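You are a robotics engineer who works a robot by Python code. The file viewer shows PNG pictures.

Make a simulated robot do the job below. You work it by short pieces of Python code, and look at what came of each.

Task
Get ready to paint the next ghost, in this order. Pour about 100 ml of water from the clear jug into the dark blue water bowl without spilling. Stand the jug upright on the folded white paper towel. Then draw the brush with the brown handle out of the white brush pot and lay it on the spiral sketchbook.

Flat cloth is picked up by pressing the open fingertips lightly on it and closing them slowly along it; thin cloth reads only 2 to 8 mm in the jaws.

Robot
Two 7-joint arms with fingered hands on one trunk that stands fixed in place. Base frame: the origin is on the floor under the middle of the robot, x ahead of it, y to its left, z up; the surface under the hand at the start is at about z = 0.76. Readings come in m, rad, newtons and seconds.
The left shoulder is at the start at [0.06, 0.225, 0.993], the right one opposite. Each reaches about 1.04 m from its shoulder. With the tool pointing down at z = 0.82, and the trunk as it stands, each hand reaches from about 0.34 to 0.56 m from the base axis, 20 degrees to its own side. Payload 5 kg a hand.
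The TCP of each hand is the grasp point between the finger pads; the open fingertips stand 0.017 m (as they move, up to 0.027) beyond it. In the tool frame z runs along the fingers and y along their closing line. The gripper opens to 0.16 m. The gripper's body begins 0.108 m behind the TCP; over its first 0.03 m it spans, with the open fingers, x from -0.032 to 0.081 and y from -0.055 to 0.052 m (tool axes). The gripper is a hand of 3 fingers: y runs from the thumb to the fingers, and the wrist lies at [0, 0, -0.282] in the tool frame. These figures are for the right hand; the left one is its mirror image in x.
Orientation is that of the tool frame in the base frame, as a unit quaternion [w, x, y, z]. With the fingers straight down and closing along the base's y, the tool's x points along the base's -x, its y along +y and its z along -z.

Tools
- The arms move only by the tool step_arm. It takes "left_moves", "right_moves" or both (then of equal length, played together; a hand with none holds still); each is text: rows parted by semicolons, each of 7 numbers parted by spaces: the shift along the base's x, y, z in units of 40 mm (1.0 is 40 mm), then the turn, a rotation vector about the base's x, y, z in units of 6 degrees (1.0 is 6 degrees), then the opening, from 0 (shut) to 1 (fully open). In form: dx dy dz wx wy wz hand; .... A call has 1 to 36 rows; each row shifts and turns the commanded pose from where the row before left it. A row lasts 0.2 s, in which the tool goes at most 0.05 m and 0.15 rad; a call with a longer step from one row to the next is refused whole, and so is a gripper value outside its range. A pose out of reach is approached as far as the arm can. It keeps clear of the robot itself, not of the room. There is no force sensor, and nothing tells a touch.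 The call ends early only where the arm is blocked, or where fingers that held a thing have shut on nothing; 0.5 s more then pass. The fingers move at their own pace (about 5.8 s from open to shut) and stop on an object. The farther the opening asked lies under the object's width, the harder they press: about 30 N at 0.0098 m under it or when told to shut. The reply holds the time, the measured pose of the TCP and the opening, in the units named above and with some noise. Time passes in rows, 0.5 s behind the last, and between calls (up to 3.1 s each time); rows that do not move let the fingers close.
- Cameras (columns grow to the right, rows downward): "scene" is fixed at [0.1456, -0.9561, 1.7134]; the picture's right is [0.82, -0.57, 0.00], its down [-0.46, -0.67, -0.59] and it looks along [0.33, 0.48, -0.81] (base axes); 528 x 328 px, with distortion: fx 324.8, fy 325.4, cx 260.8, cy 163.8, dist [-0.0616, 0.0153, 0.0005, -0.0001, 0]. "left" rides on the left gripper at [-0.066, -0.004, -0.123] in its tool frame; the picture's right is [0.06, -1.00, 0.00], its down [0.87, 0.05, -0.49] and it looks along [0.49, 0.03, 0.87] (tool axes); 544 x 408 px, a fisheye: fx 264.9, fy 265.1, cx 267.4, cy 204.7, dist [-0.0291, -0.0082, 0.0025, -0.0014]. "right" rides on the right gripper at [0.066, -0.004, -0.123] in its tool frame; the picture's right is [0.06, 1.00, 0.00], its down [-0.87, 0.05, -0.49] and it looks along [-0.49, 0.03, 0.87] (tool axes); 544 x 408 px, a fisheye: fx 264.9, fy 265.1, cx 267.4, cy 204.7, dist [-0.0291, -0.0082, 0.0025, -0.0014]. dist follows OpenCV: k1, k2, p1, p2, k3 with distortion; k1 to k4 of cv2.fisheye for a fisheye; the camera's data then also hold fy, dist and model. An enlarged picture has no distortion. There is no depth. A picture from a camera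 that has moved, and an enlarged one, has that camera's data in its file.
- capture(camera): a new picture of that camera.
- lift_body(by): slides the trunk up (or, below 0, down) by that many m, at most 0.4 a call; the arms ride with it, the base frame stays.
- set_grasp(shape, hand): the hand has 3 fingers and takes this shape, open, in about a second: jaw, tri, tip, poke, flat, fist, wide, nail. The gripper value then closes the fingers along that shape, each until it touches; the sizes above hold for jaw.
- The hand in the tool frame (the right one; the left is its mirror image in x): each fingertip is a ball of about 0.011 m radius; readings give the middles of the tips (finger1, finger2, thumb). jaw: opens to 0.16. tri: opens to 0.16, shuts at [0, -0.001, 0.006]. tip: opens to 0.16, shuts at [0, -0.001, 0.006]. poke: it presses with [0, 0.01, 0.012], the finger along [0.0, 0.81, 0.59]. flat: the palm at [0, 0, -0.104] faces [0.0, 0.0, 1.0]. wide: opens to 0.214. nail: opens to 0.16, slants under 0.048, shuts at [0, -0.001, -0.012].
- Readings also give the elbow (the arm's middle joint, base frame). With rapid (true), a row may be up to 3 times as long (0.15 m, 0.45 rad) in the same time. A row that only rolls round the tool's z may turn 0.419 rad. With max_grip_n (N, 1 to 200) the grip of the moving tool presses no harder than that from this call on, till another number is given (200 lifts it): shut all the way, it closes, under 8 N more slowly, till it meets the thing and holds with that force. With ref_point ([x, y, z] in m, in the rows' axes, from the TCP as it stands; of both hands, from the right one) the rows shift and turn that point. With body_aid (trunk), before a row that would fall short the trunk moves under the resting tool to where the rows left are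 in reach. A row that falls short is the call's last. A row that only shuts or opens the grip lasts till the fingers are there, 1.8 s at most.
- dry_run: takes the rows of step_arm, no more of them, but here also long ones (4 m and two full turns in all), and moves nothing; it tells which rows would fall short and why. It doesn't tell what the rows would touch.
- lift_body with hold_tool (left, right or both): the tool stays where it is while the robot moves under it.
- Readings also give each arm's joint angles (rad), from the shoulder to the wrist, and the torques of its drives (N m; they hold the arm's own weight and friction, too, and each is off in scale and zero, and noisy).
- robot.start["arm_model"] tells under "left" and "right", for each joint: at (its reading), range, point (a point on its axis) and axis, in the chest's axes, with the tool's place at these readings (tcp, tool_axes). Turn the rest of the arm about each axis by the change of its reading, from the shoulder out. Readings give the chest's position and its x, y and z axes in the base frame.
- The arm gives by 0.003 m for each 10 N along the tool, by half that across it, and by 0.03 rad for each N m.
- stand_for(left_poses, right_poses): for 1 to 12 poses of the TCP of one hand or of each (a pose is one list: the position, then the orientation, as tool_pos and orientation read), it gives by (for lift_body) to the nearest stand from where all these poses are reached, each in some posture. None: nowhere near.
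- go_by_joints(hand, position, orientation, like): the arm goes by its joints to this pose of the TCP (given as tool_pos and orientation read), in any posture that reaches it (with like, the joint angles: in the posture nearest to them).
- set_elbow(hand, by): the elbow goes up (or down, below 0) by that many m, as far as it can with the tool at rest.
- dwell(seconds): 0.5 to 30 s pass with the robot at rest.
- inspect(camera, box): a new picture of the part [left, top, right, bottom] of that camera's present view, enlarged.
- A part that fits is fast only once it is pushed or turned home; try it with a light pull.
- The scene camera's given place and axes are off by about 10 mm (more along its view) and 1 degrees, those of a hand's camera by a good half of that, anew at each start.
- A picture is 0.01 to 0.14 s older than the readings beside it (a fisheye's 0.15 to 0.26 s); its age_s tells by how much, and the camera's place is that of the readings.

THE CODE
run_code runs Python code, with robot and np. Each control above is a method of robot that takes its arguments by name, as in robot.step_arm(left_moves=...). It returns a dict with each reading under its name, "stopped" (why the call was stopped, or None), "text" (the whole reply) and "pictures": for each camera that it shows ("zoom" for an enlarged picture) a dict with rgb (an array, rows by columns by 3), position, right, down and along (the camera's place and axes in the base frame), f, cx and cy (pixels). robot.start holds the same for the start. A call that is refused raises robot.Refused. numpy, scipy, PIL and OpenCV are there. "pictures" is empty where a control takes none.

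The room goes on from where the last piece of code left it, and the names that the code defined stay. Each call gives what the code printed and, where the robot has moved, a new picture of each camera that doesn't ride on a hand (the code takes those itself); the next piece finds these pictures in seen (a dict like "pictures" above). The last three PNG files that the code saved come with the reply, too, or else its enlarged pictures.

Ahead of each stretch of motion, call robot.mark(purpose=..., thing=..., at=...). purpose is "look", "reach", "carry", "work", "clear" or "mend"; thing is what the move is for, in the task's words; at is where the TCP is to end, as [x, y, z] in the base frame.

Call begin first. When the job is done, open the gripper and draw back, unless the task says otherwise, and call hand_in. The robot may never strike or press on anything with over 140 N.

Request:
begin()

```text
The code runs in /workdir/runs/start0.
t: 0.0
left_tool_pos: [0.5854, -0.0893, 1.0741]
left_orientation: [0.001, 0.0, 1.0, 0.001]
left_opening: 0.1599
left_shape: jaw
left_fingertips: [[-0.0148, 0.0912, 0.0056], [0.0157, 0.0909, 0.0061], [0.0, -0.0919, 0.0046]]
left_joint angles: [-0.782, 0.813, -0.246, 0.929, -0.757, 1.974, 1.524]
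left_joint torques: [-7.16, -23.35, 1.39, -9.88, -0.32, -0.09, 0.02]
left_elbow: [0.2921, 0.1062, 1.3002]
right_tool_pos: [0.3193, -0.4259, 1.092]
right_orientation: [0.0, 0.0, 1.0, -0.001]
right_opening: 0.1597
right_shape: jaw
right_fingertips: [[0.0148, 0.09, 0.007], [-0.0151, 0.0904, 0.0068], [0.0001, -0.0924, 0.0044]]
right_joint angles: [0.436, -0.323, 0.147, 1.906, -0.829, 1.752, -2.388]
right_joint torques: [-1.77, -10.8, 3.89, -9.91, 0.02, 0.0, 0.07]
right_elbow: [-0.0175, -0.3175, 1.3783]
trunk travel left (down, up): [-0.381, 0.209]
chest position: [0.0012, -0.0001, 0.9917]
chest axes: [[1.0, 0.0002, -0.0001], [-0.0002, 1.0, 0.0001], [0.0001, -0.0001, 1.0]]
at 0 s; pictures: scene
```

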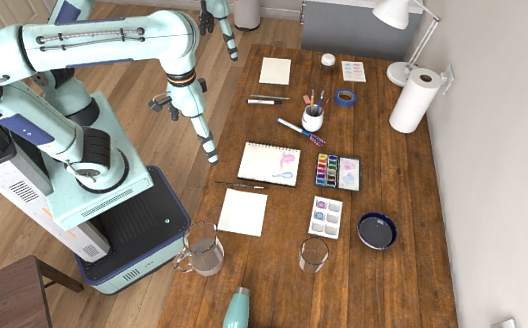

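```python
from PIL import Image
import json
print(robot.start.keys())
print({k:(v if k!='rgb' else v.shape) for k,v in robot.start['pictures']['scene'].items()})
print(json.dumps(robot.start['arm_model'],default=lambda o: np.asarray(o).tolist()))
Z={}
def zoom(name,box,cam='scene',save=True):
    r=robot.inspect(camera=cam,box=box)
    p=r['pictures']['zoom']; Z[name]=p
    if save: Image.fromarray(p['rgb']).save(name+'.png')
    print(name,{k:(v if k!='rgb' else v.shape) for k,v in p.items()})
    return p
zoom('jug',[160,200,260,300]);zoom('bowl',[330,190,420,270]);zoom('pot',[270,70,350,150]);
```

```text
dict_keys(['stopped', 'text', 't', 'left_tool_pos', 'left_orientation', 'left_opening', 'left_shape', 'left_fingertips', 'left_joint angles', 'left_joint torques', 'left_elbow', 'right_tool_pos', 'right_orientation', 'right_opening', 'right_shape', 'right_fingertips', 'right_joint angles', 'right_joint torques', 'right_elbow', 'trunk travel left (down, up)', 'chest position', 'chest axes', 'pictures', 'arm_model'])
{'position': array([ 0.1456, -0.9561,  1.7134]), 'right': array([ 0.8222, -0.5692,  0.    ]), 'down': array([-0.4612, -0.6662, -0.5861]), 'along': array([ 0.3336,  0.4819, -0.8103]), 'f': 324.8, 'cx': 260.8, 'cy': 163.8, 'fy': 325.4, 'dist': array([-0.0616,  0.0153,  0.0005, -0.0001,  0.    ]), 'model': 'radial', 'age_s': 0.078, 'rgb': (328, 528, 3)}
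{"left": {"at": [-0.78278, 0.81263, -0.24609, 0.92904, -0.75817, 1.97327, 1.52332], "range": [[-2.25147, 2.25147], [-1.46608, 2.05949], [-2.56563, 2.56563], [0.03491, 2.56563], [-2.86234, 2.86234], [-2.86234, 2.86234], [-3.00197, 3.00197]], "point": [[0.06, 0.1664, -0.1604], [0.0599, 0.2249, 0.0001], [0.122, 0.1954, 0.0991], [0.2918, 0.1062, 0.3083], [0.3861, 0.0469, 0.3519], [0.5842, -0.0886, 0.3624], [0.5842, -0.0886, 0.2924]], "axis": [[-0.0001, 0.343, 0.9393], [0.7052, 0.666, -0.2432], [-0.5148, 0.2451, -0.8215], [0.5652, 0.8176, -0.1102], [-0.8246, 0.5641, -0.0437], [-0.0413, 0.865, 0.5], [-0.0001, 0.0002, 1.0]], "slides": [false, false, false, false, false, false, false], "tcp": [0.5842, -0.0887, 0.0806], "tool_axes": [[-1.0, -0.0002, -0.0001], [-0.0002, 1.0, -0.0001], [0.0001, -0.0002, -1.0]]}, "right": {"at": [0.43703, -0.32358, 0.14713, 1.9066, -0.8299, 1.75179, -2.38744], "range": [[-2.25147, 2.25147], [-1.46608, 2.05949], [-2.56563, 2.56563], [0.03491, 2.56563], [-2.86234, 2.86234], [-2.86234, 2.86234], [-3.00197, 3.00197]], "point": [[0.06, -0.1662, -0.1603], [0.0599, -0.2247, 0.0001], [0.0252, -0.2486, 0.113], [-0.0203, -0.3183, 0.3844], [0.0888, -0.3608, 0.4084], [0.3185, -0.4258, 0.3807], [0.3185, -0.4258, 0.3107]], "axis": [[0.0001, 0.3428, -0.9394], [0.4233, 0.8511, 0.3106], [-0.2882, -0.1985, 0.9368], [0.2928, 0.9132, 0.2836], [0.9558, -0.2707, -0.1151], [0.6311, 0.593, -0.5001], [0.0002, 0.0, -1.0]], "slides": [false, false, false, false, false, false, false], "tcp": [0.3185, -0.4258, 0.099], "tool_axes": [[-1.0, -0.0002, -0.0002], [-0.0002, 1.0, 0.0], [0.0002, 0.0, -1.0]]}}
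jug {'position': array([ 0.1456, -0.9561,  1.7134]), 'right': array([ 0.8222, -0.5692,  0.    ]), 'down': array([-0.4612, -0.6662, -0.5861]), 'along': array([ 0.3336,  0.4819, -0.8103]), 'f': 1046.7, 'cx': 430.2, 'cy': -116.6, 'age_s': 0.078, 'rgb': (328, 528, 3)}
bowl {'position': array([ 0.1456, -0.9561,  1.7134]), 'right': array([ 0.8222, -0.5692,  0.    ]), 'down': array([-0.4612, -0.6662, -0.5861]), 'along': array([ 0.3336,  0.4819, -0.8103]), 'f': 1301.8, 'cx': -200.8, 'cy': -105.1, 'age_s': 0.078, 'rgb': (328, 528, 3)}
pot {'position': array([ 0.1456, -0.9561,  1.7134]), 'right': array([ 0.8222, -0.5692,  0.    ]), 'down': array([-0.4612, -0.6662, -0.5861]), 'along': array([ 0.3336,  0.4819, -0.8103]), 'f': 1319.9, 'cx': 62.3, 'cy': 384.2, 'age_s': 0.078, 'rgb': (328, 528, 3)}
at 0 s; pictures: jug.png, bowl.png, pot.png
```

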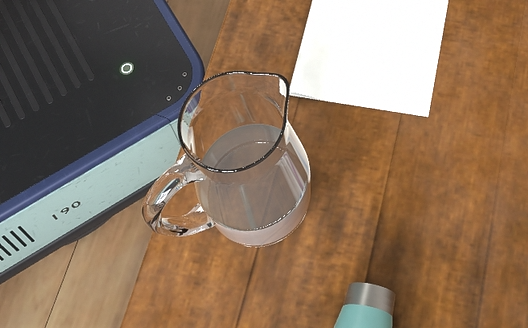

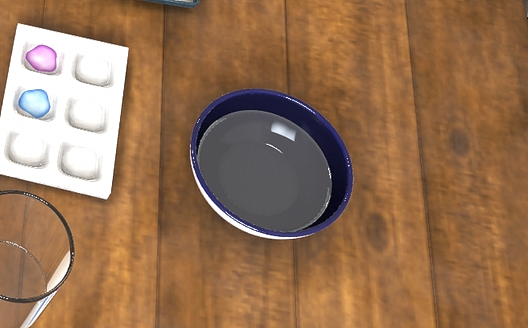

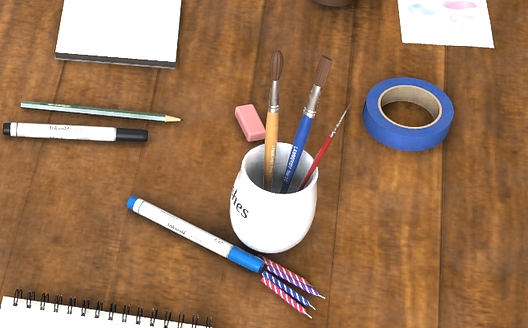

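```python
import cv2
P={}
def cap(name,cam,scale=2):
    r=robot.capture(camera=cam)
    p=r['pictures'][cam]; P[name]=p
    im=Image.fromarray(p['rgb']); im.resize((im.width*scale,im.height*scale),Image.LANCZOS).save(name+'.png')
    return p
for c in ['scene','left','right']:
    p=cap(c+'0',c)
    print({k:(v if k!='rgb' else v.shape) for k,v in p.items()})
```

```text
{'position': array([ 0.1456, -0.9561,  1.7134]), 'right': array([ 0.8222, -0.5692,  0.    ]), 'down': array([-0.4612, -0.6662, -0.5861]), 'along': array([ 0.3336,  0.4819, -0.8103]), 'f': 324.8, 'cx': 260.8, 'cy': 163.8, 'fy': 325.4, 'dist': array([-0.0616,  0.0153,  0.0005, -0.0001,  0.    ]), 'model': 'radial', 'age_s': 0.078, 'rgb': (328, 528, 3)}
{'position': array([ 0.6521, -0.094 ,  1.1954]), 'right': array([-6.240e-02, -9.981e-01, -8.000e-04]), 'down': array([-0.8693,  0.0539,  0.4914]), 'along': array([-0.4904,  0.0313, -0.8709]), 'f': 264.9, 'cx': 267.4, 'cy': 204.7, 'fy': 265.1, 'dist': array([-0.0291, -0.0082,  0.0025, -0.0014]), 'model': 'fisheye', 'age_s': 0.184, 'rgb': (408, 544, 3)}
{'position': array([ 0.2517, -0.4304,  1.214 ]), 'right': array([-6.370e-02,  9.979e-01, -9.000e-04]), 'down': array([0.8692, 0.0559, 0.4912]), 'along': array([ 0.4903,  0.0306, -0.871 ]), 'f': 264.9, 'cx': 267.4, 'cy': 204.7, 'fy': 265.1, 'dist': array([-0.0291, -0.0082,  0.0025, -0.0014]), 'model': 'fisheye', 'age_s': 0.244, 'rgb': (408, 544, 3)}
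at 0 s; pictures: scene0.png, left0.png, right0.png
```

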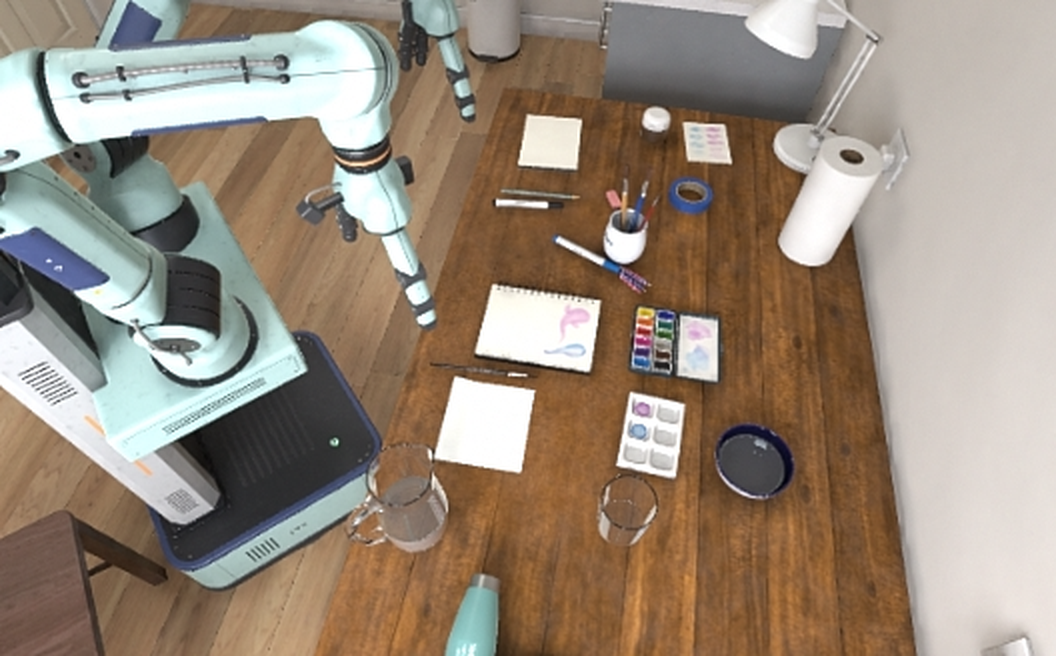

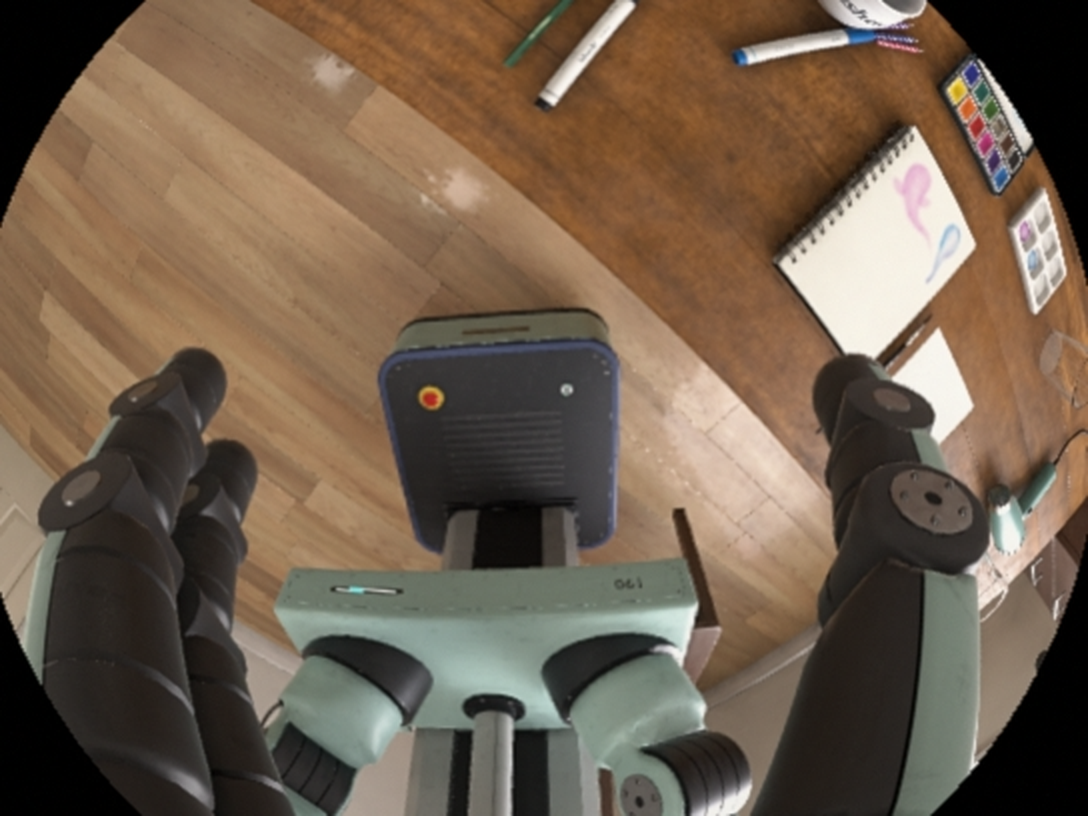

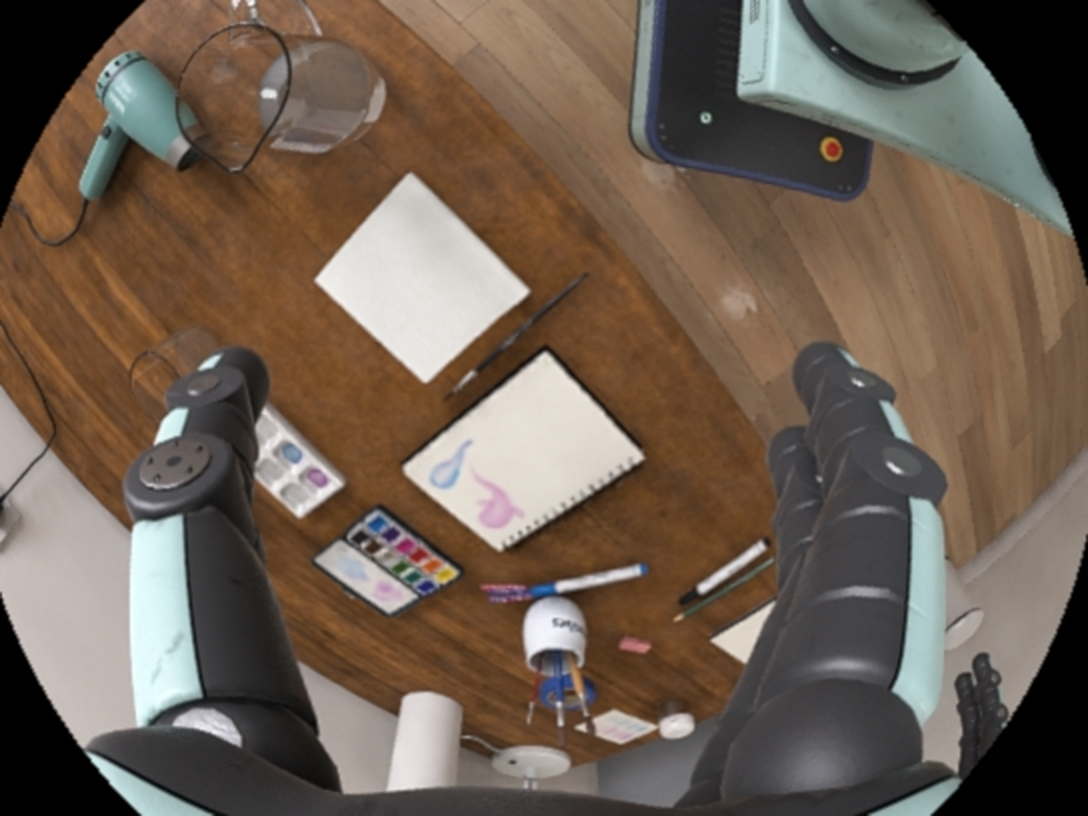

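```python
from scipy.spatial.transform import Rotation as Rot
from scipy.optimize import least_squares
np.set_printoptions(precision=4,suppress=True,linewidth=160)
def Rm(p): return np.stack([p['right'],p['down'],p['along']],1)
def Km(p): return np.array([[p['f'],0,p['cx']],[0,p.get('fy',p['f']),p['cy']],[0,0,1.]])
def rayc(p,uv):
    uv=np.array(uv,float).reshape(-1,1,2)
    m=p.get('model')
    if m=='fisheye':
        xd=(uv[:,0,0]-p['cx'])/p['f']; yd=(uv[:,0,1]-p['cy'])/p['fy']; td=np.hypot(xd,yd); t=td.copy(); k=p['dist']
        for i in range(20): t=td/(1+k[0]*t**2+k[1]*t**4+k[2]*t**6+k[3]*t**8)
        return np.c_[np.sin(t)*xd/td,np.sin(t)*yd/td,np.cos(t)]
    elif m=='radial': n=cv2.undistortPoints(uv,Km(p),np.array(p['dist'])).reshape(-1,2)
    else: n=(uv.reshape(-1,2)-[p['cx'],p['cy']])/p['f']
    d=np.c_[n,np.ones(len(n))]
    return d/np.linalg.norm(d,axis=1)[:,None]
def ray(p,uv):
    d=rayc(p,uv)@Rm(p).T
    return d/np.linalg.norm(d,axis=1)[:,None]
def proj(p,X):
    X=np.array(X,float).reshape(-1,3); c=(X-p['position'])@Rm(p)
    m=p.get('model')
    if m=='fisheye':
        r=np.hypot(c[:,0],c[:,1]); t=np.arctan2(r,c[:,2]); k=p['dist']; td=t*(1+k[0]*t**2+k[1]*t**4+k[2]*t**6+k[3]*t**8)
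        return np.c_[p['f']*td*c[:,0]/r+p['cx'],p['fy']*td*c[:,1]/r+p['cy']]
    if m=='radial':
        return cv2.projectPoints(c,np.zeros(3),np.zeros(3),Km(p),np.array(p['dist']))[0].reshape(-1,2)
    return c[:,:2]/c[:,2:]*p['f']+[p['cx'],p['cy']]
def onz(p,uv,z):
    d=ray(p,uv); return p['position']+d*((z-p['position'][2])/d[:,2:3])
def tri(*obs):
    A=np.zeros((3,3));b=np.zeros(3);L=[]
    for p,uv in obs:
        d=ray(p,uv)[0];M=np.eye(3)-np.outer(d,d);A+=M;b+=M@p['position'];L.append((M,p['position']))
    X=np.linalg.solve(A,b)
    return X,[round(float(np.linalg.norm(M@(X-o))),4) for M,o in L]
S=P['scene0'];R0=P['right0'];L0=P['left0']
h=lambda u,v:((u+.5)/2-.5,(v+.5)/2-.5)
for n,a,b,c in [('tow1',(455,377),(530,291),None),('tow2',(535,390),(425,382),(940,328)),('tow3',(521,472),(315,280),(973,405)),('tow4',(435,458),(411,173),None),
  ('sk1',(493,285),(645,457),(778,264)),('sk2',(601,298),(500,549),(915,126)),('sk3',(590,371),(403,467),(975,242)),('sk4',(476,354),(547,349),None)]:
    o=[(S,h(*a)),(R0,h(*b))]
    print(n,tri(*o),onz(S,h(*a),.76),onz(R0,h(*b),.76), onz(L0,h(*c),.76) if c else '')
zoom('jugR',[70,0,210,100],'right');zoom('potR',[240,285,320,375],'right');zoom('jug2',[168,215,232,281]);
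```

```text
tow1 (array([ 0.3766, -0.4272,  0.7925]), [0.0004, 0.0004]) [[ 0.3843 -0.4086  0.76  ]] [[ 0.3867 -0.4269  0.76  ]] 
tow2 (array([ 0.4734, -0.5187,  0.782 ]), [0.0013, 0.0013]) [[ 0.4825 -0.5078  0.76  ]] [[ 0.4831 -0.5234  0.76  ]] [[ 0.4832 -0.5331  0.76  ]]
tow3 (array([ 0.3757, -0.6219,  0.7763]), [0.0009, 0.0009]) [[ 0.3788 -0.6162  0.76  ]] [[ 0.3813 -0.6291  0.76  ]] [[ 0.3794 -0.6388  0.76  ]]
tow4 (array([ 0.2793, -0.5294,  0.7818]), [0.0025, 0.0025]) [[ 0.2799 -0.5192  0.76  ]] [[ 0.2833 -0.5347  0.76  ]] 
sk1 (array([ 0.53  , -0.3069,  0.803 ]), [0.002, 0.002]) [[ 0.5501 -0.2745  0.76  ]] [[ 0.5568 -0.2952  0.76  ]] [[ 0.5438 -0.3057  0.76  ]]
sk2 (array([ 0.6731, -0.4407,  0.7949]), [0.0061, 0.0061]) [[ 0.6994 -0.4161  0.76  ]] [[ 0.6998 -0.4443  0.76  ]] [[ 0.697  -0.4625  0.76  ]]
sk3 (array([ 0.5681, -0.5445,  0.7881]), [0.0016, 0.0016]) [[ 0.5827 -0.5312  0.76  ]] [[ 0.587  -0.5524  0.76  ]] [[ 0.5874 -0.5716  0.76  ]]
sk4 (array([ 0.4284, -0.4093,  0.7936]), [0.0006, 0.0006]) [[ 0.4394 -0.3891  0.76  ]] [[ 0.4418 -0.4077  0.76  ]] 
jugR {'position': array([ 0.2517, -0.4304,  1.214 ]), 'right': array([-0.0637,  0.9979, -0.0009]), 'down': array([0.8692, 0.0559, 0.4912]), 'along': array([ 0.4903,  0.0306, -0.871 ]), 'f': 284.8, 'cx': 610.6, 'cy': 610.6, 'age_s': 0.244, 'rgb': (544, 544, 3)}
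potR {'position': array([ 0.2517, -0.4304,  1.214 ]), 'right': array([-0.0637,  0.9979, -0.0009]), 'down': array([0.8692, 0.0559, 0.4912]), 'along': array([ 0.4903,  0.0306, -0.871 ]), 'f': 1174.7, 'cx': 203.4, 'cy': -368.4, 'age_s': 0.244, 'rgb': (544, 544, 3)}
jug2 {'position': array([ 0.1456, -0.9561,  1.7134]), 'right': array([ 0.8222, -0.5692,  0.    ]), 'down': array([-0.4612, -0.6662, -0.5861]), 'along': array([ 0.3336,  0.4819, -0.8103]), 'f': 1586.3, 'cx': 563.8, 'cy': -250.0, 'age_s': 0.078, 'rgb': (328, 528, 3)}
at 0 s; pictures: jugR.png, potR.png, jug2.png
```

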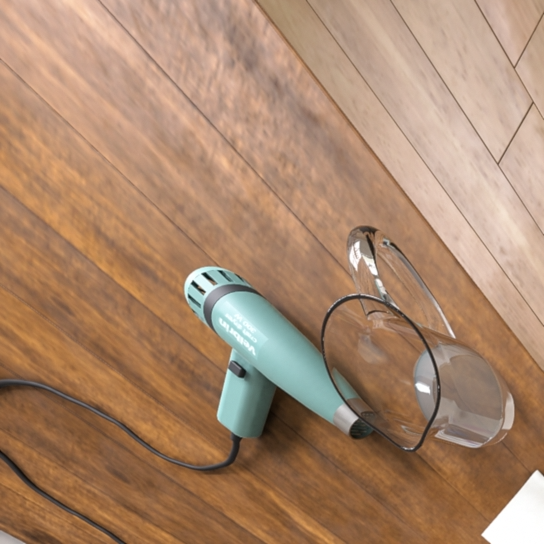

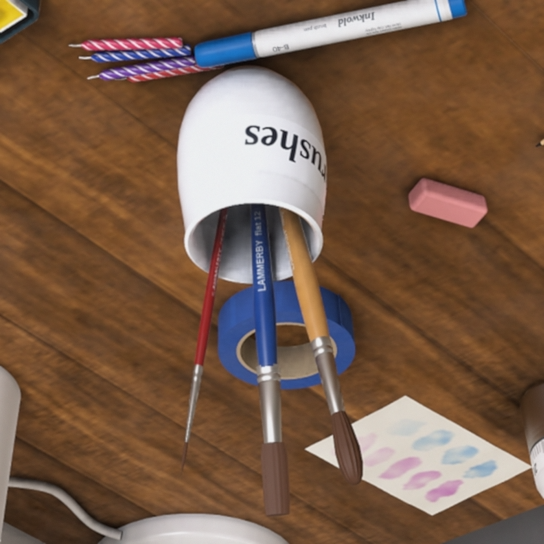

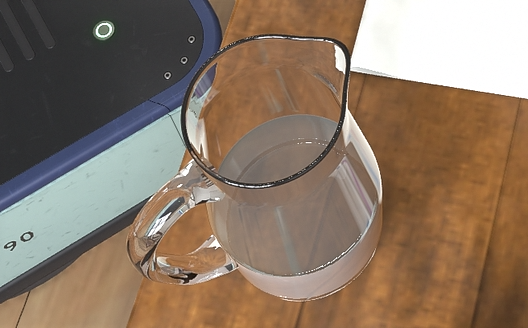

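```python
import time
def tiles(cam,boxes):
    out=[]
    for b in boxes:
        try: out.append(robot.inspect(camera=cam,box=[int(v) for v in b])['pictures']['zoom'])
        except robot.Refused as e: print('ref',b,e)
    return out
t0=time.time()
TS=tiles('scene',[[x,y,x+132,y+82] for x in (150,250,350) for y in (40,110,180,246)])
print(time.time()-t0)
TR=tiles('right',[[x,y,x+130,y+130] for x in (60,170,280) for y in (30,130,230)])
TL=tiles('left',[[200,0,320,120],[300,0,420,120],[380,30,500,150],[410,90,530,210]])
print(time.time()-t0)
X0,X1,Y0,Y1,RES=0.0,1.3,-1.2,0.3,0.001
def ortho(ps,z=0.76,box=(X0,X1,Y0,Y1),res=RES):
    xs=np.arange(box[0],box[1],res);ys=np.arange(box[3],box[2],-res)
    G=np.stack(list(np.meshgrid(xs,ys))+[np.full((len(ys),len(xs)),z)],-1).reshape(-1,3)
    out=np.zeros((len(ys),len(xs),3),np.uint8);best=np.zeros((len(ys),len(xs)))
    for p in ps:
        uv=proj(p,G).astype(np.float32).reshape(len(ys),len(xs),2)
        H,W=p['rgb'].shape[:2]
        w=np.minimum(np.minimum(uv[...,0],W-1-uv[...,0]),np.minimum(uv[...,1],H-1-uv[...,1]))
        w[((G-p['position'])@p['along']).reshape(w.shape)<0]=-1
        im=cv2.remap(p['rgb'],uv[...,0],uv[...,1],cv2.INTER_LINEAR)
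        m=w>best;out[m]=im[m];best[m]=w[m]
    return out
OS,OR,OL=ortho(TS),ortho(TR),ortho(TL)
for n,o in (('OS',OS),('OR',OR),('OL',OL)): Image.fromarray(o).save(n+'.png')
print(time.time()-t0)
```

```text
10.8748197555542
44.22626328468323
50.15790891647339
at 0 s; pictures: OS.png, OR.png, OL.png
```

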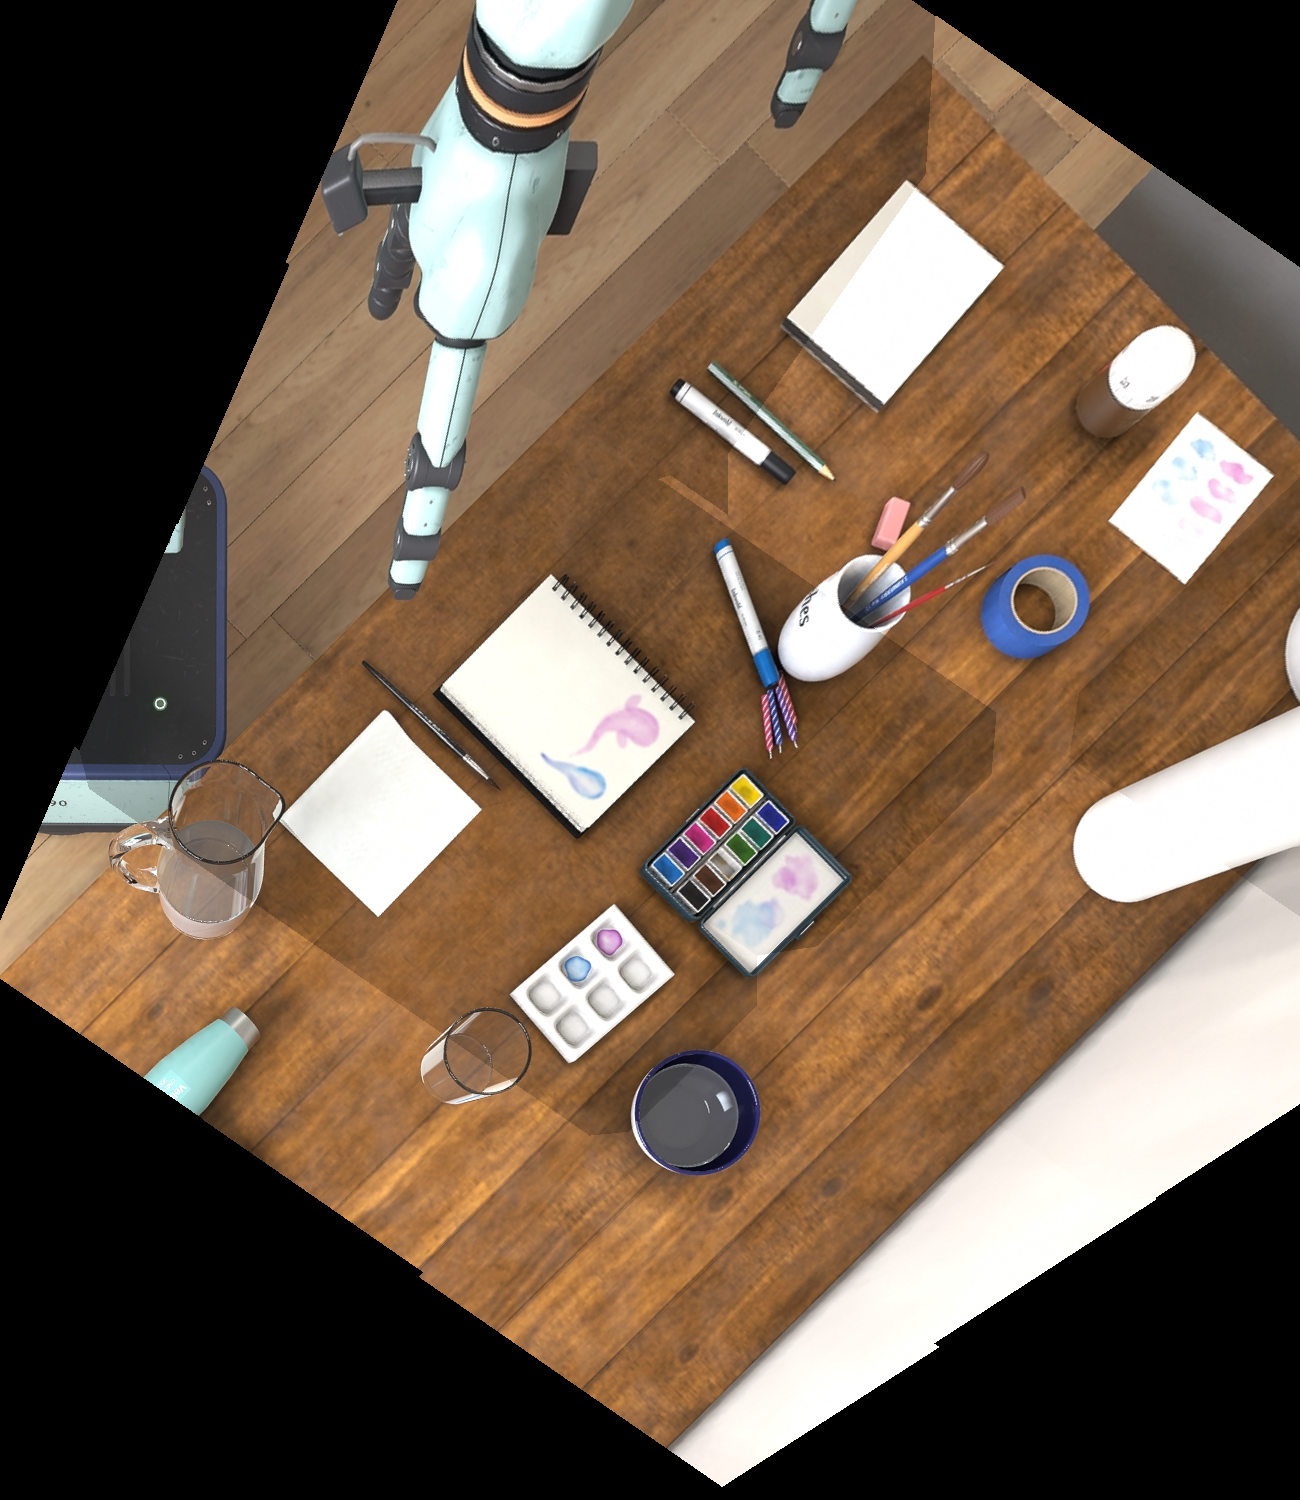

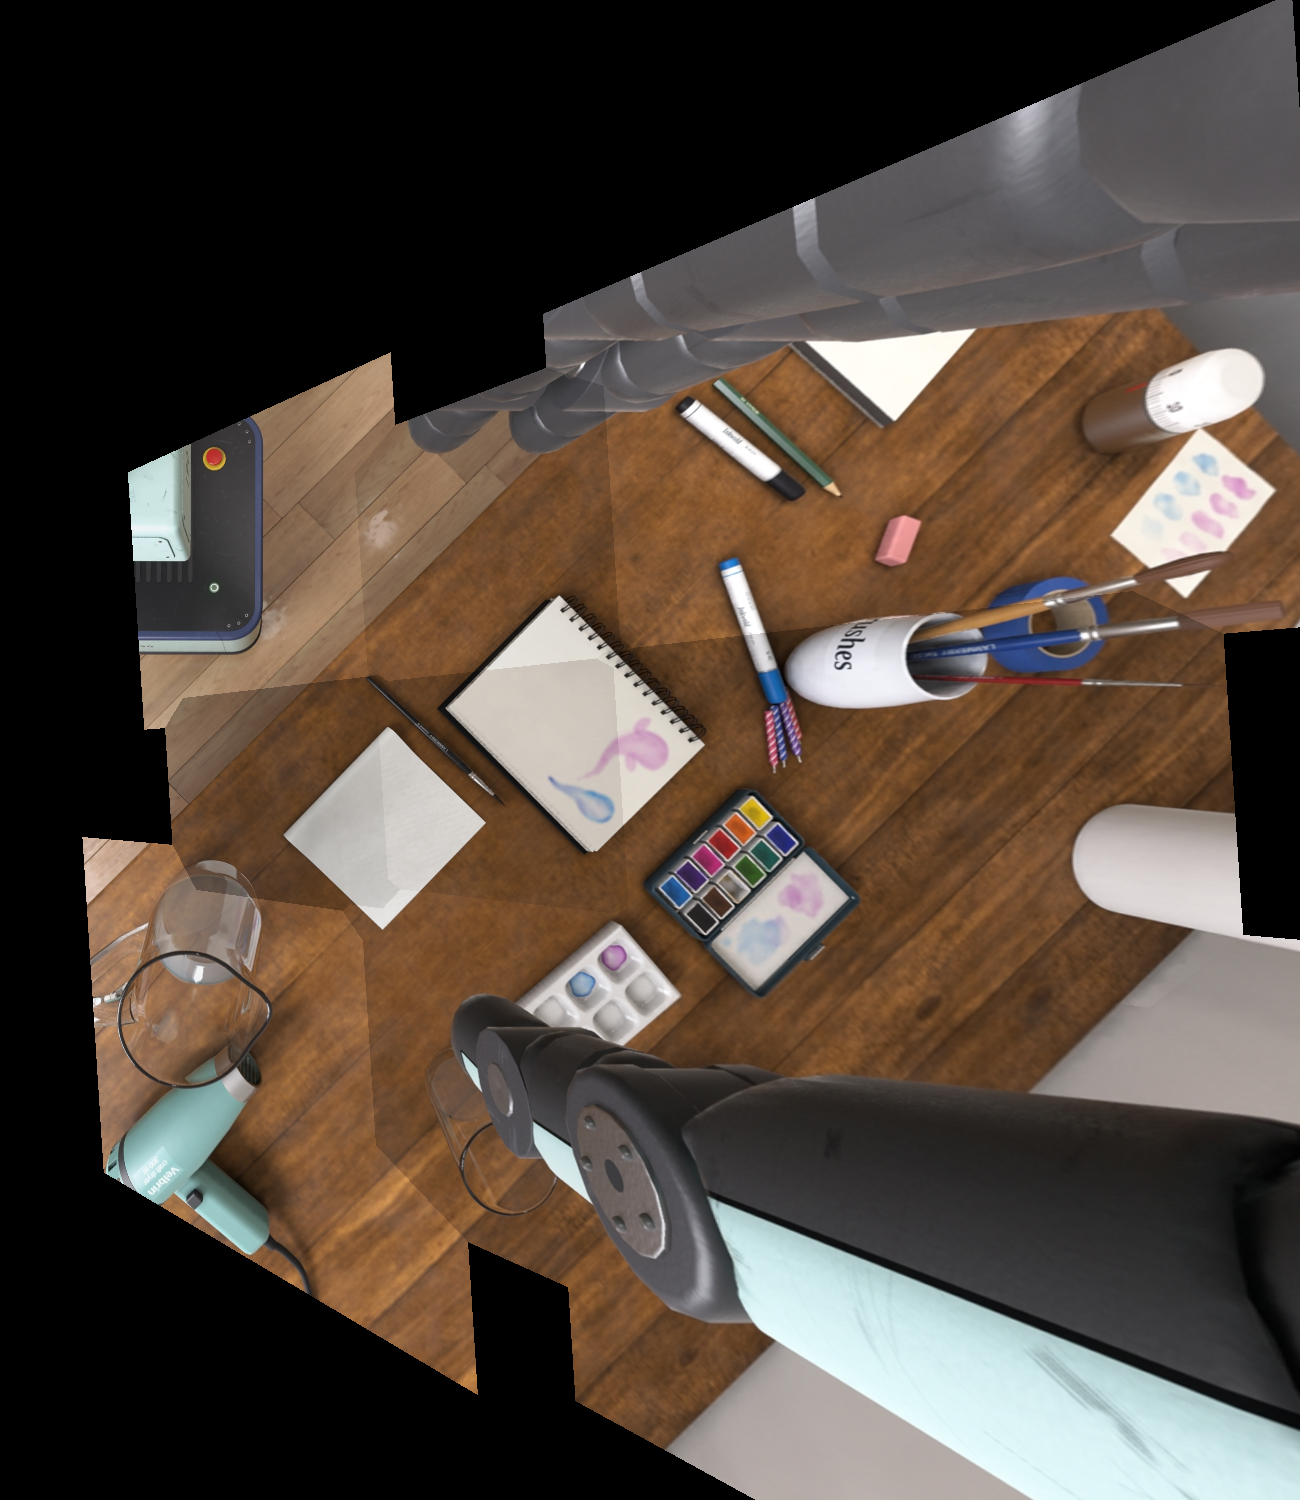

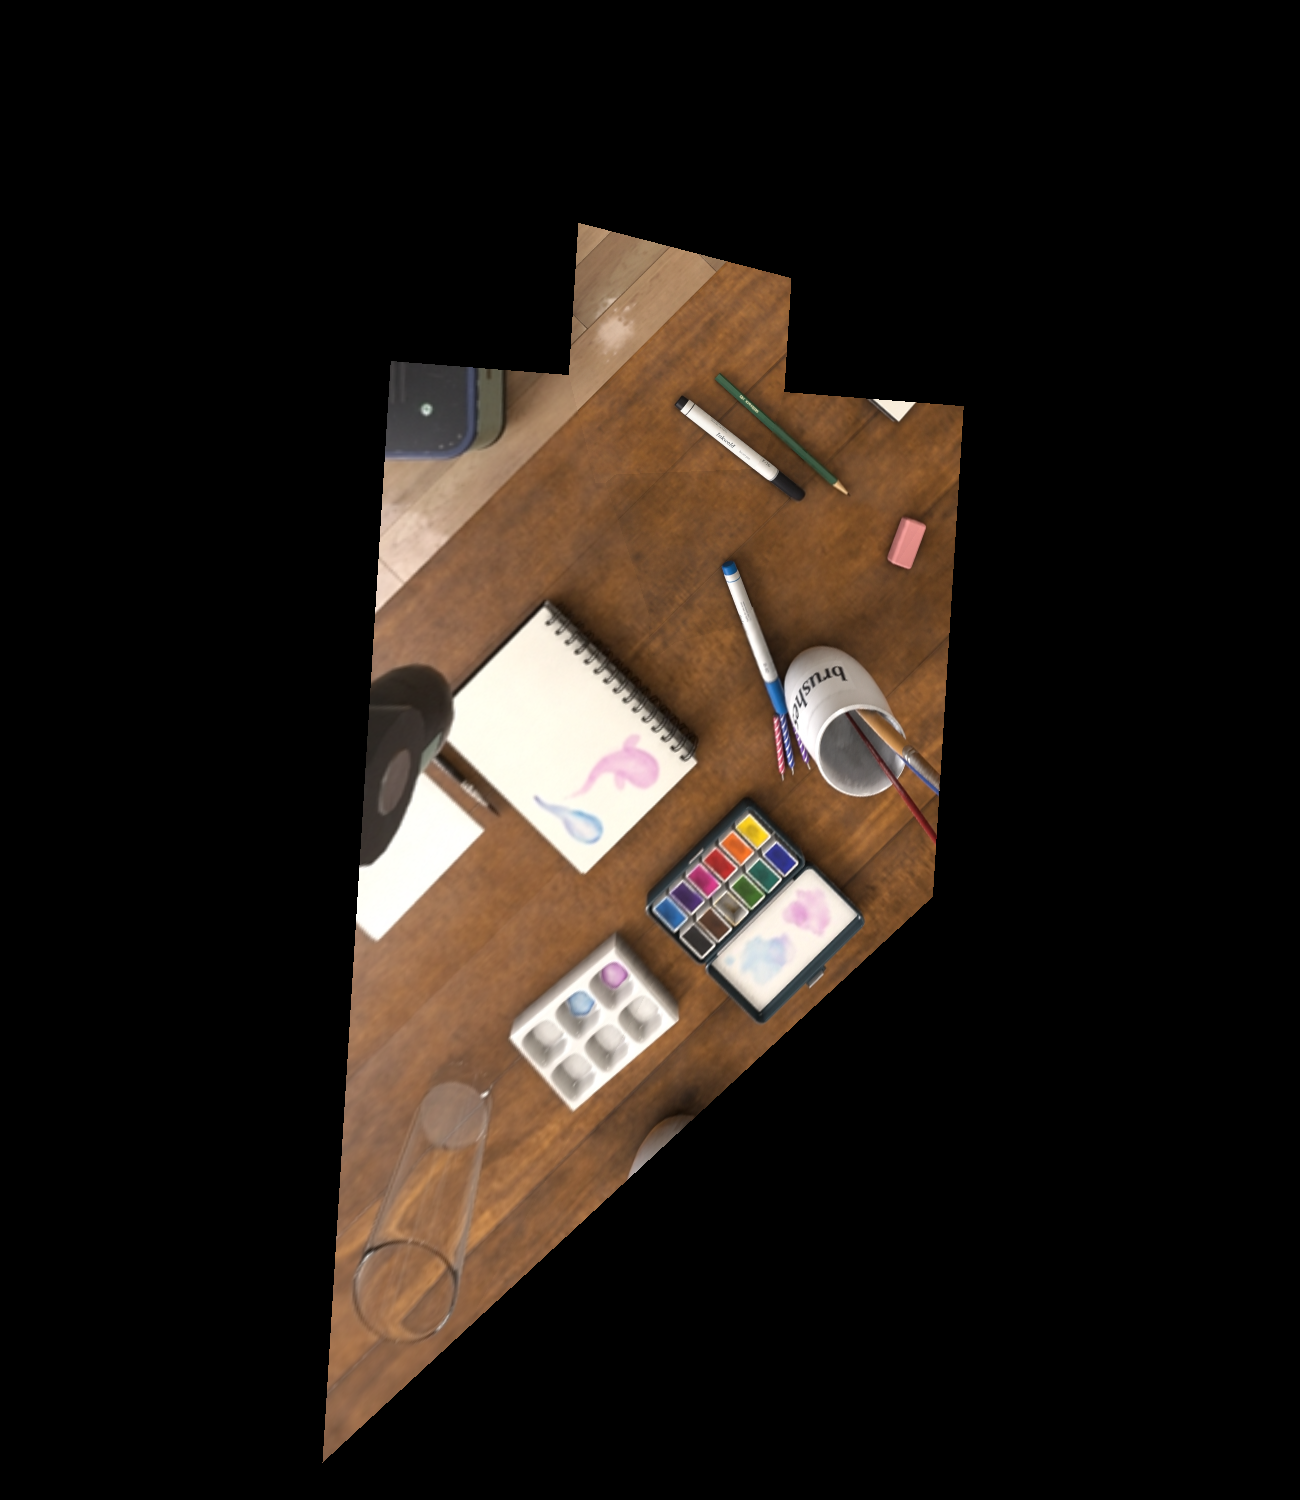

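```python
def hp(o):
    g=np.log(cv2.cvtColor(o,cv2.COLOR_RGB2GRAY).astype(np.float32)+10)
    return cv2.GaussianBlur(g,(0,0),1.3)-cv2.GaussianBlur(g,(0,0),6)
def woodmask(o):
    hsv=cv2.cvtColor(cv2.GaussianBlur(o,(0,0),1.5),cv2.COLOR_RGB2HSV)
    return (hsv[...,0]>=6)&(hsv[...,0]<=20)&(hsv[...,1]>105)&(hsv[...,2]>35)
def match(A,B,sr=45,w=22,step=25,thr=0.6,z=0.76):
    a,b=hp(A),hp(B);ma,mb=woodmask(A),woodmask(B);out=[]
    for i in range(sr+w,a.shape[0]-sr-w,step):
        for j in range(sr+w,a.shape[1]-sr-w,step):
            if not ma[i-w-4:i+w+5,j-w-4:j+w+5].all() or not mb[i,j]: continue
            r=cv2.matchTemplate(b[i-w-sr:i+w+sr+1,j-w-sr:j+w+sr+1],a[i-w:i+w+1,j-w:j+w+1],cv2.TM_CCOEFF_NORMED)
            _,m,_,(x,y)=cv2.minMaxLoc(r)
            if m<thr or min(x,y)<1 or max(x,y)>2*sr-1: continue
            r2=r.copy();r2[max(0,y-5):y+6,max(0,x-5):x+6]=0
            if r2.max()>m-0.15: continue
            dx=x-sr+.5*(r[y,x-1]-r[y,x+1])/(r[y,x-1]-2*m+r[y,x+1]);dy=y-sr+.5*(r[y-1,x]-r[y+1,x])/(r[y-1,x]-2*m+r[y+1,x])
            out.append([X0+j*RES,Y1-i*RES,z,X0+(j+dx)*RES,Y1-(i+dy)*RES,z,m])
    return np.array(out)
mSR=match(OS,OR);mRL=match(OR,OL);mSL=match(OS,OL)
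print(len(mSR),len(mRL),len(mSL))
for m in (mSR,mRL,mSL): print(np.percentile(m[:,3:5]-m[:,:2],[5,25,50,75,95],axis=0).T)
def Q(q): return Rot.from_quat([q[1],q[2],q[3],q[0]])
st=robot.start
def tips(r,hd): return np.array(r[hd+'_tool_pos'])+Q(r[hd+'_orientation']).apply(r[hd+'_fingertips'])
print(proj(S,tips(st,'right')),proj(S,tips(st,'left')),proj(R0,tips(st,'right')),proj(L0,tips(st,'left')))
def draw(p,pts=None,lines=(),scale=1,col=(255,0,0)):
    im=cv2.resize(p['rgb'],None,fx=scale,fy=scale,interpolation=cv2.INTER_CUBIC).copy()
    f=lambda X:(((proj(p,X)+.5)*scale-.5)*16).round().clip(-1e6,1e6).astype(np.int32)
    if pts is not None:
        for u in f(pts): cv2.circle(im,tuple(int(v) for v in u),24,col,-1,cv2.LINE_AA,4)
    for l in lines: cv2.polylines(im,[f(l)],False,(0,255,0),1,cv2.LINE_AA,4)
    return im
def sph(p,c,r):
    d=c-p['position'];D=np.linalg.norm(d);d=d/D;a=np.cross(d,[0.3,0.2,1]);a/=np.linalg.norm(a);b=np.cross(d,a);t=np.linspace(0,2*np.pi,50)[:,None]
    return c+r/np.sqrt(1-(r/D)**2)*(a*np.cos(t)+b*np.sin(t))
ims=[];FT=[]
for cam,base,hd,k,w in (('scene',S,'right',2,27),('scene',S,'left',2,27),('scene',S,'right',1,27),('right',R0,'right',2,45),('right',R0,'right',0,45),('left',L0,'left',2,45),('left',L0,'left',0,45)):
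    u=proj(base,tips(st,hd))[k]
    p=tiles(cam,[[u[0]-w,u[1]-w,u[0]+w,u[1]+w]])[0];FT.append(p)
    ims.append(draw(p,tips(st,hd),[sph(p,c,.011) for c in tips(st,hd)]))
    print(cam,hd,proj(p,tips(st,hd)))
Image.fromarray(np.vstack(ims[:3])).save('a.png');Image.fromarray(np.vstack([np.hstack(ims[3:5]),np.hstack(ims[5:])])).save('b.png')
```

```text
298 88 90
[[-0.0017 -0.0001  0.0024  0.004   0.0047]
 [-0.0152 -0.0147 -0.0119 -0.01   -0.006 ]]
[[-0.0036 -0.0011  0.0016  0.0046  0.0123]
 [-0.0141 -0.0099  0.0011  0.0029  0.0048]]
[[ 0.0009  0.0032  0.0053  0.0072  0.0145]
 [-0.0283 -0.0235 -0.0141 -0.0118 -0.0092]]
[[177.3744 119.4468]
 [187.32   114.6582]
 [216.2815 161.6883]] [[212.3185  30.7415]
 [204.7923  33.7421]
 [236.2027  57.908 ]] [[417.1524 184.4892]
 [404.0985 225.8335]
 [115.5767 191.0784]] [[113.8131 184.7733]
 [128.779  226.6083]
 [418.8752 190.2812]]
scene right [[  27.3663  -89.447 ]
 [  88.4238 -118.4621]
 [ 266.2484  168.3523]]
scene left [[121.5298   4.3865]
 [ 76.2503  22.4192]
 [265.9183 170.6141]]
scene right [[206.3208 197.7547]
 [266.7012 169.0614]
 [442.5534 452.6948]]
right right [[1621.566   254.0929]
 [1551.8501  429.9971]
 [ 320.6318  282.3086]]
right right [[  226.0387   288.6976]
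 [  155.926    465.6032]
 [-1082.3013   317.0739]]
left left [[-1101.5118   259.161 ]
 [-1019.7241   439.7534]
 [  231.5205   283.6112]]
left left [[ 325.0224  290.5213]
 [ 404.0348  464.9856]
 [1612.8203  314.1418]]
at 0 s; pictures: a.png, b.png
```

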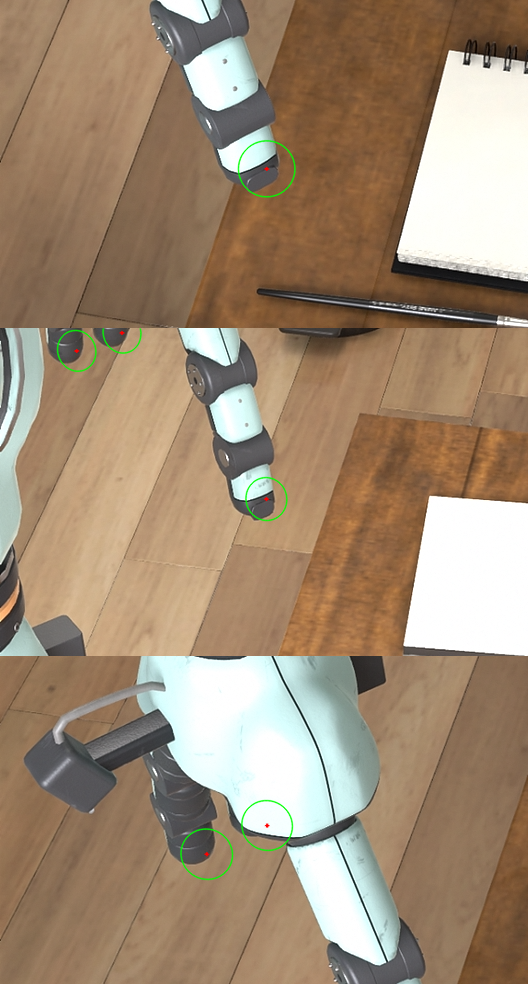

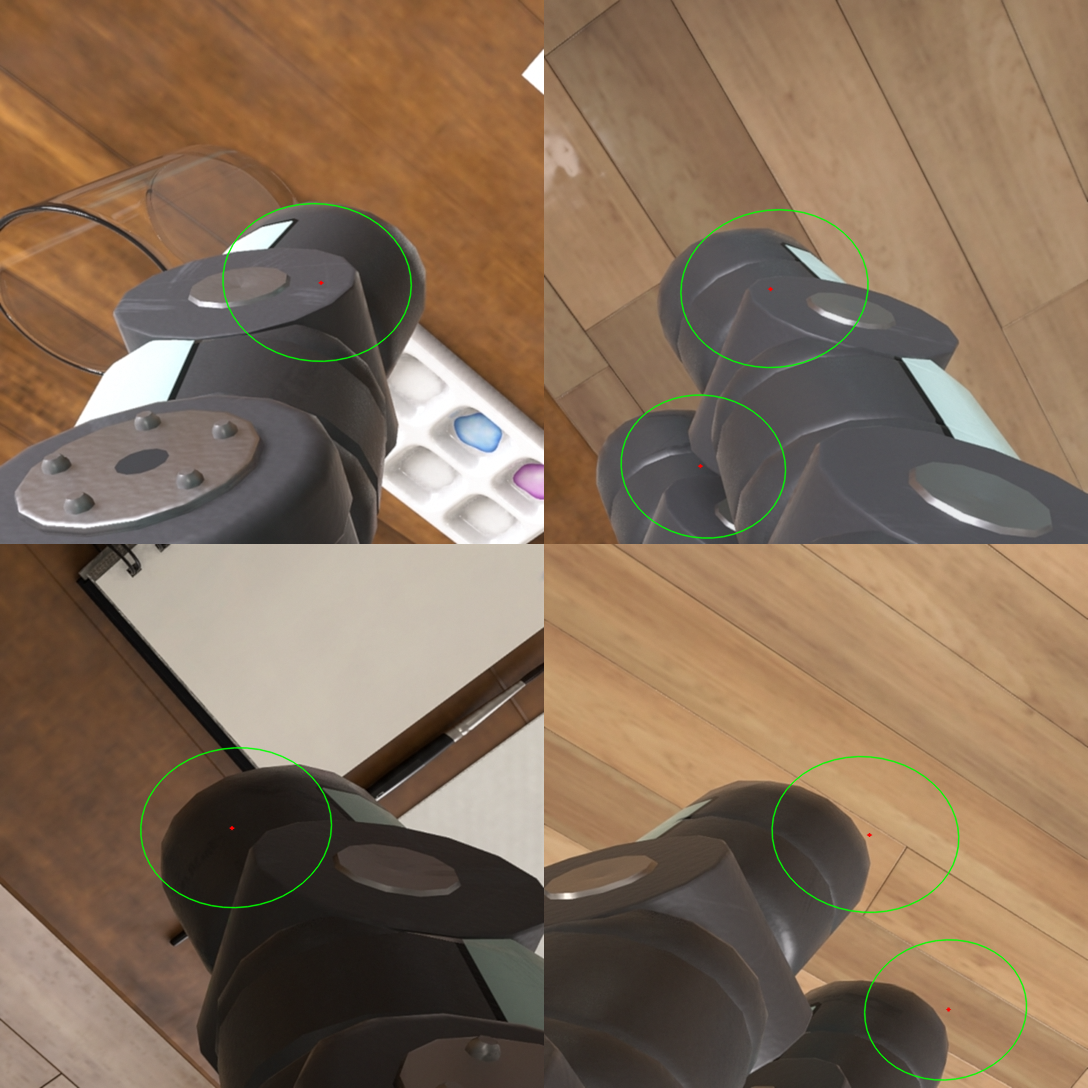

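```python
CAMS=['scene','right','left']
V={'S':('scene',S),'R0':('right',R0),'L0':('left',L0)}   # view -> (camera, nominal picture)
def dirc(p,X):
    c=(np.array(X).reshape(-1,3)-p['position'])@Rm(p);return c/np.linalg.norm(c,axis=1)[:,None]
PM=[('S','R0',dirc(S,mSR[:,:3]),dirc(R0,mSR[:,3:6])),('R0','L0',dirc(R0,mRL[:,:3]),dirc(L0,mRL[:,3:6])),('S','L0',dirc(S,mSL[:,:3]),dirc(L0,mSL[:,3:6]))]
nomt=np.array([[0.015,0.091,0.006],[-0.015,0.091,0.006],[0,-0.092,0.005]])
tR=np.array(st['right_tool_pos'])+Q(st['right_orientation']).apply(nomt);tL=np.array(st['left_tool_pos'])+Q(st['left_orientation']).apply(nomt*[-1,1,1])
KP=[('S',rayc(FT[0],(253,165)),tR[2],.002),('S',rayc(FT[1],(253,171)),tL[2],.002),('S',rayc(FT[1],(65,17)),tL[1],.002),('S',rayc(FT[2],(191,187)),tR[0],.002),
    ('R0',rayc(FT[3],(334,284)),tR[2],.002),('R0',rayc(FT[4],(202,304)),tR[0],.0015),('R0',rayc(FT[4],(131,479)),tR[1],.0015),
    ('L0',rayc(FT[5],(258,305)),tL[2],.002),('L0',rayc(FT[6],(235,313)),tL[0],.0015),('L0',rayc(FT[6],(325,503)),tL[1],.0015)]
CAL={}
def orth(M):
    u,_,v=np.linalg.svd(M);return u@v
def pose(p,d,e=np.zeros(6)):
    M=orth(Rm(p));return p['position']+M@(d[:3]+e[:3]),M@Rot.from_rotvec(d[3:]+e[3:]).as_matrix()
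def BA(zs=0.004):
    names=list(V)
    def unpack(x):
        D={c:x[6*i:6*i+6] for i,c in enumerate(CAMS)};E={n:x[19+6*i:25+6*i] for i,n in enumerate(names)}
        return D,x[18],E,{n:pose(V[n][1],D[V[n][0]],E[n]) for n in names}
    def res(x,parts=False):
        D,z,E,T=unpack(x);r=[];pm=[]
        for a,b,da,db in PM:
            pts=[]
            for n,d in((a,da),(b,db)):
                o,M=T[n];w=d@M.T;pts.append(o+w*((z-o[2])/w[:,2:3]))
            e=(pts[0]-pts[1])[:,:2].ravel()/0.0005;pm.append(np.median(abs(e))*.5)
            r.append(np.sign(e)*np.sqrt(np.log1p(e**2)))
        kp=[]
        for n,d,X,s in KP:
            o,M=T[n];kp.append(np.cross(M@d[0],X-o)/s)
        r+=kp
        for c in CAMS: r.append(D[c]/(np.array([.01,.01,.015,.017,.017,.017])*(1 if c=='scene' else .55)))
        for n in names: r.append(E[n]/(np.array([.0006]*3+[.002]*3)*(1e-2 if n=='S' else 1)))
        r.append([(z-.76)/zs])
        if parts: return pm,np.linalg.norm(kp,axis=1)
        return np.concatenate(r)
    x=np.zeros(19+6*len(names));x[18]=.76
    if 'x' in CAL: x[:len(CAL['x'])]=CAL['x']
    s=least_squares(res,x,x_scale=0.01);D,z,E,T=unpack(s.x);CAL.update(D=D,z=z,E=E,x=s.x)
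    sd=np.sqrt(np.diag(np.linalg.inv(s.jac.T@s.jac)))
    print(D,z,res(s.x,True),sd[:19],E,sep='\n')
BA()
def fix(p,view=None,cam=None):
    q=dict(p)
    if view: o,M=pose(V[view][1],CAL['D'][V[view][0]],CAL['E'].get(view,np.zeros(6)))
    else: o,M=pose(p,CAL['D'][cam])
    q['position']=o;q['right'],q['down'],q['along']=M.T;return q
```

```text
{'scene': array([ 0.004 ,  0.0008, -0.0105, -0.0039,  0.0055, -0.0046]), 'right': array([ 0.0047, -0.0007, -0.0057, -0.0031, -0.0069, -0.0052]), 'left': array([ 0.0033, -0.0042,  0.0123, -0.0015,  0.0044,  0.0032])}
0.762761878114879
([np.float64(0.1444721260979165), np.float64(0.12865518516791408), np.float64(0.14300641811812453)], array([1.6856, 1.0767, 0.2093, 0.2209, 0.2781, 1.1436, 1.3449, 0.1385, 0.2633, 0.4061]))
[0.0021 0.001  0.003  0.0005 0.0015 0.0021 0.0012 0.0009 0.0013 0.002  0.0023 0.0029 0.0013 0.001  0.0012 0.002  0.0023 0.0029 0.0012]
{'S': array([ 0.,  0., -0., -0.,  0., -0.]), 'R0': array([ 0.0001, -0.    , -0.    , -0.0001, -0.0003, -0.0002]), 'L0': array([ 0.    , -0.    ,  0.0001, -0.0001,  0.0002,  0.0001])}
at 0 s; pictures: none, as the robot has not moved
```

```python
def multi(cam,box,n=1):
    ps=tiles(cam,[box]*n);p=dict(ps[0]);p['rgb']=np.mean([q['rgb'] for q in ps],0).round().astype(np.uint8);return p
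JS=fix(multi('scene',[168,219,232,279],2),'S')
JR=fix(multi('right',[98,18,188,88]),'R0')
BS=fix(multi('scene',[350,205,405,257],2),'S')
def save(n,im): Image.fromarray(im).save(n+'.png')
save('a',draw(JS,scale=3));save('b',draw(JR,scale=2));save('c',draw(BS,scale=3))
print(JS['f'],JR['f'],BS['f'])
```

```text
1745.6 801.0 2003.4
at 0 s; pictures: a.png, b.png, c.png
```

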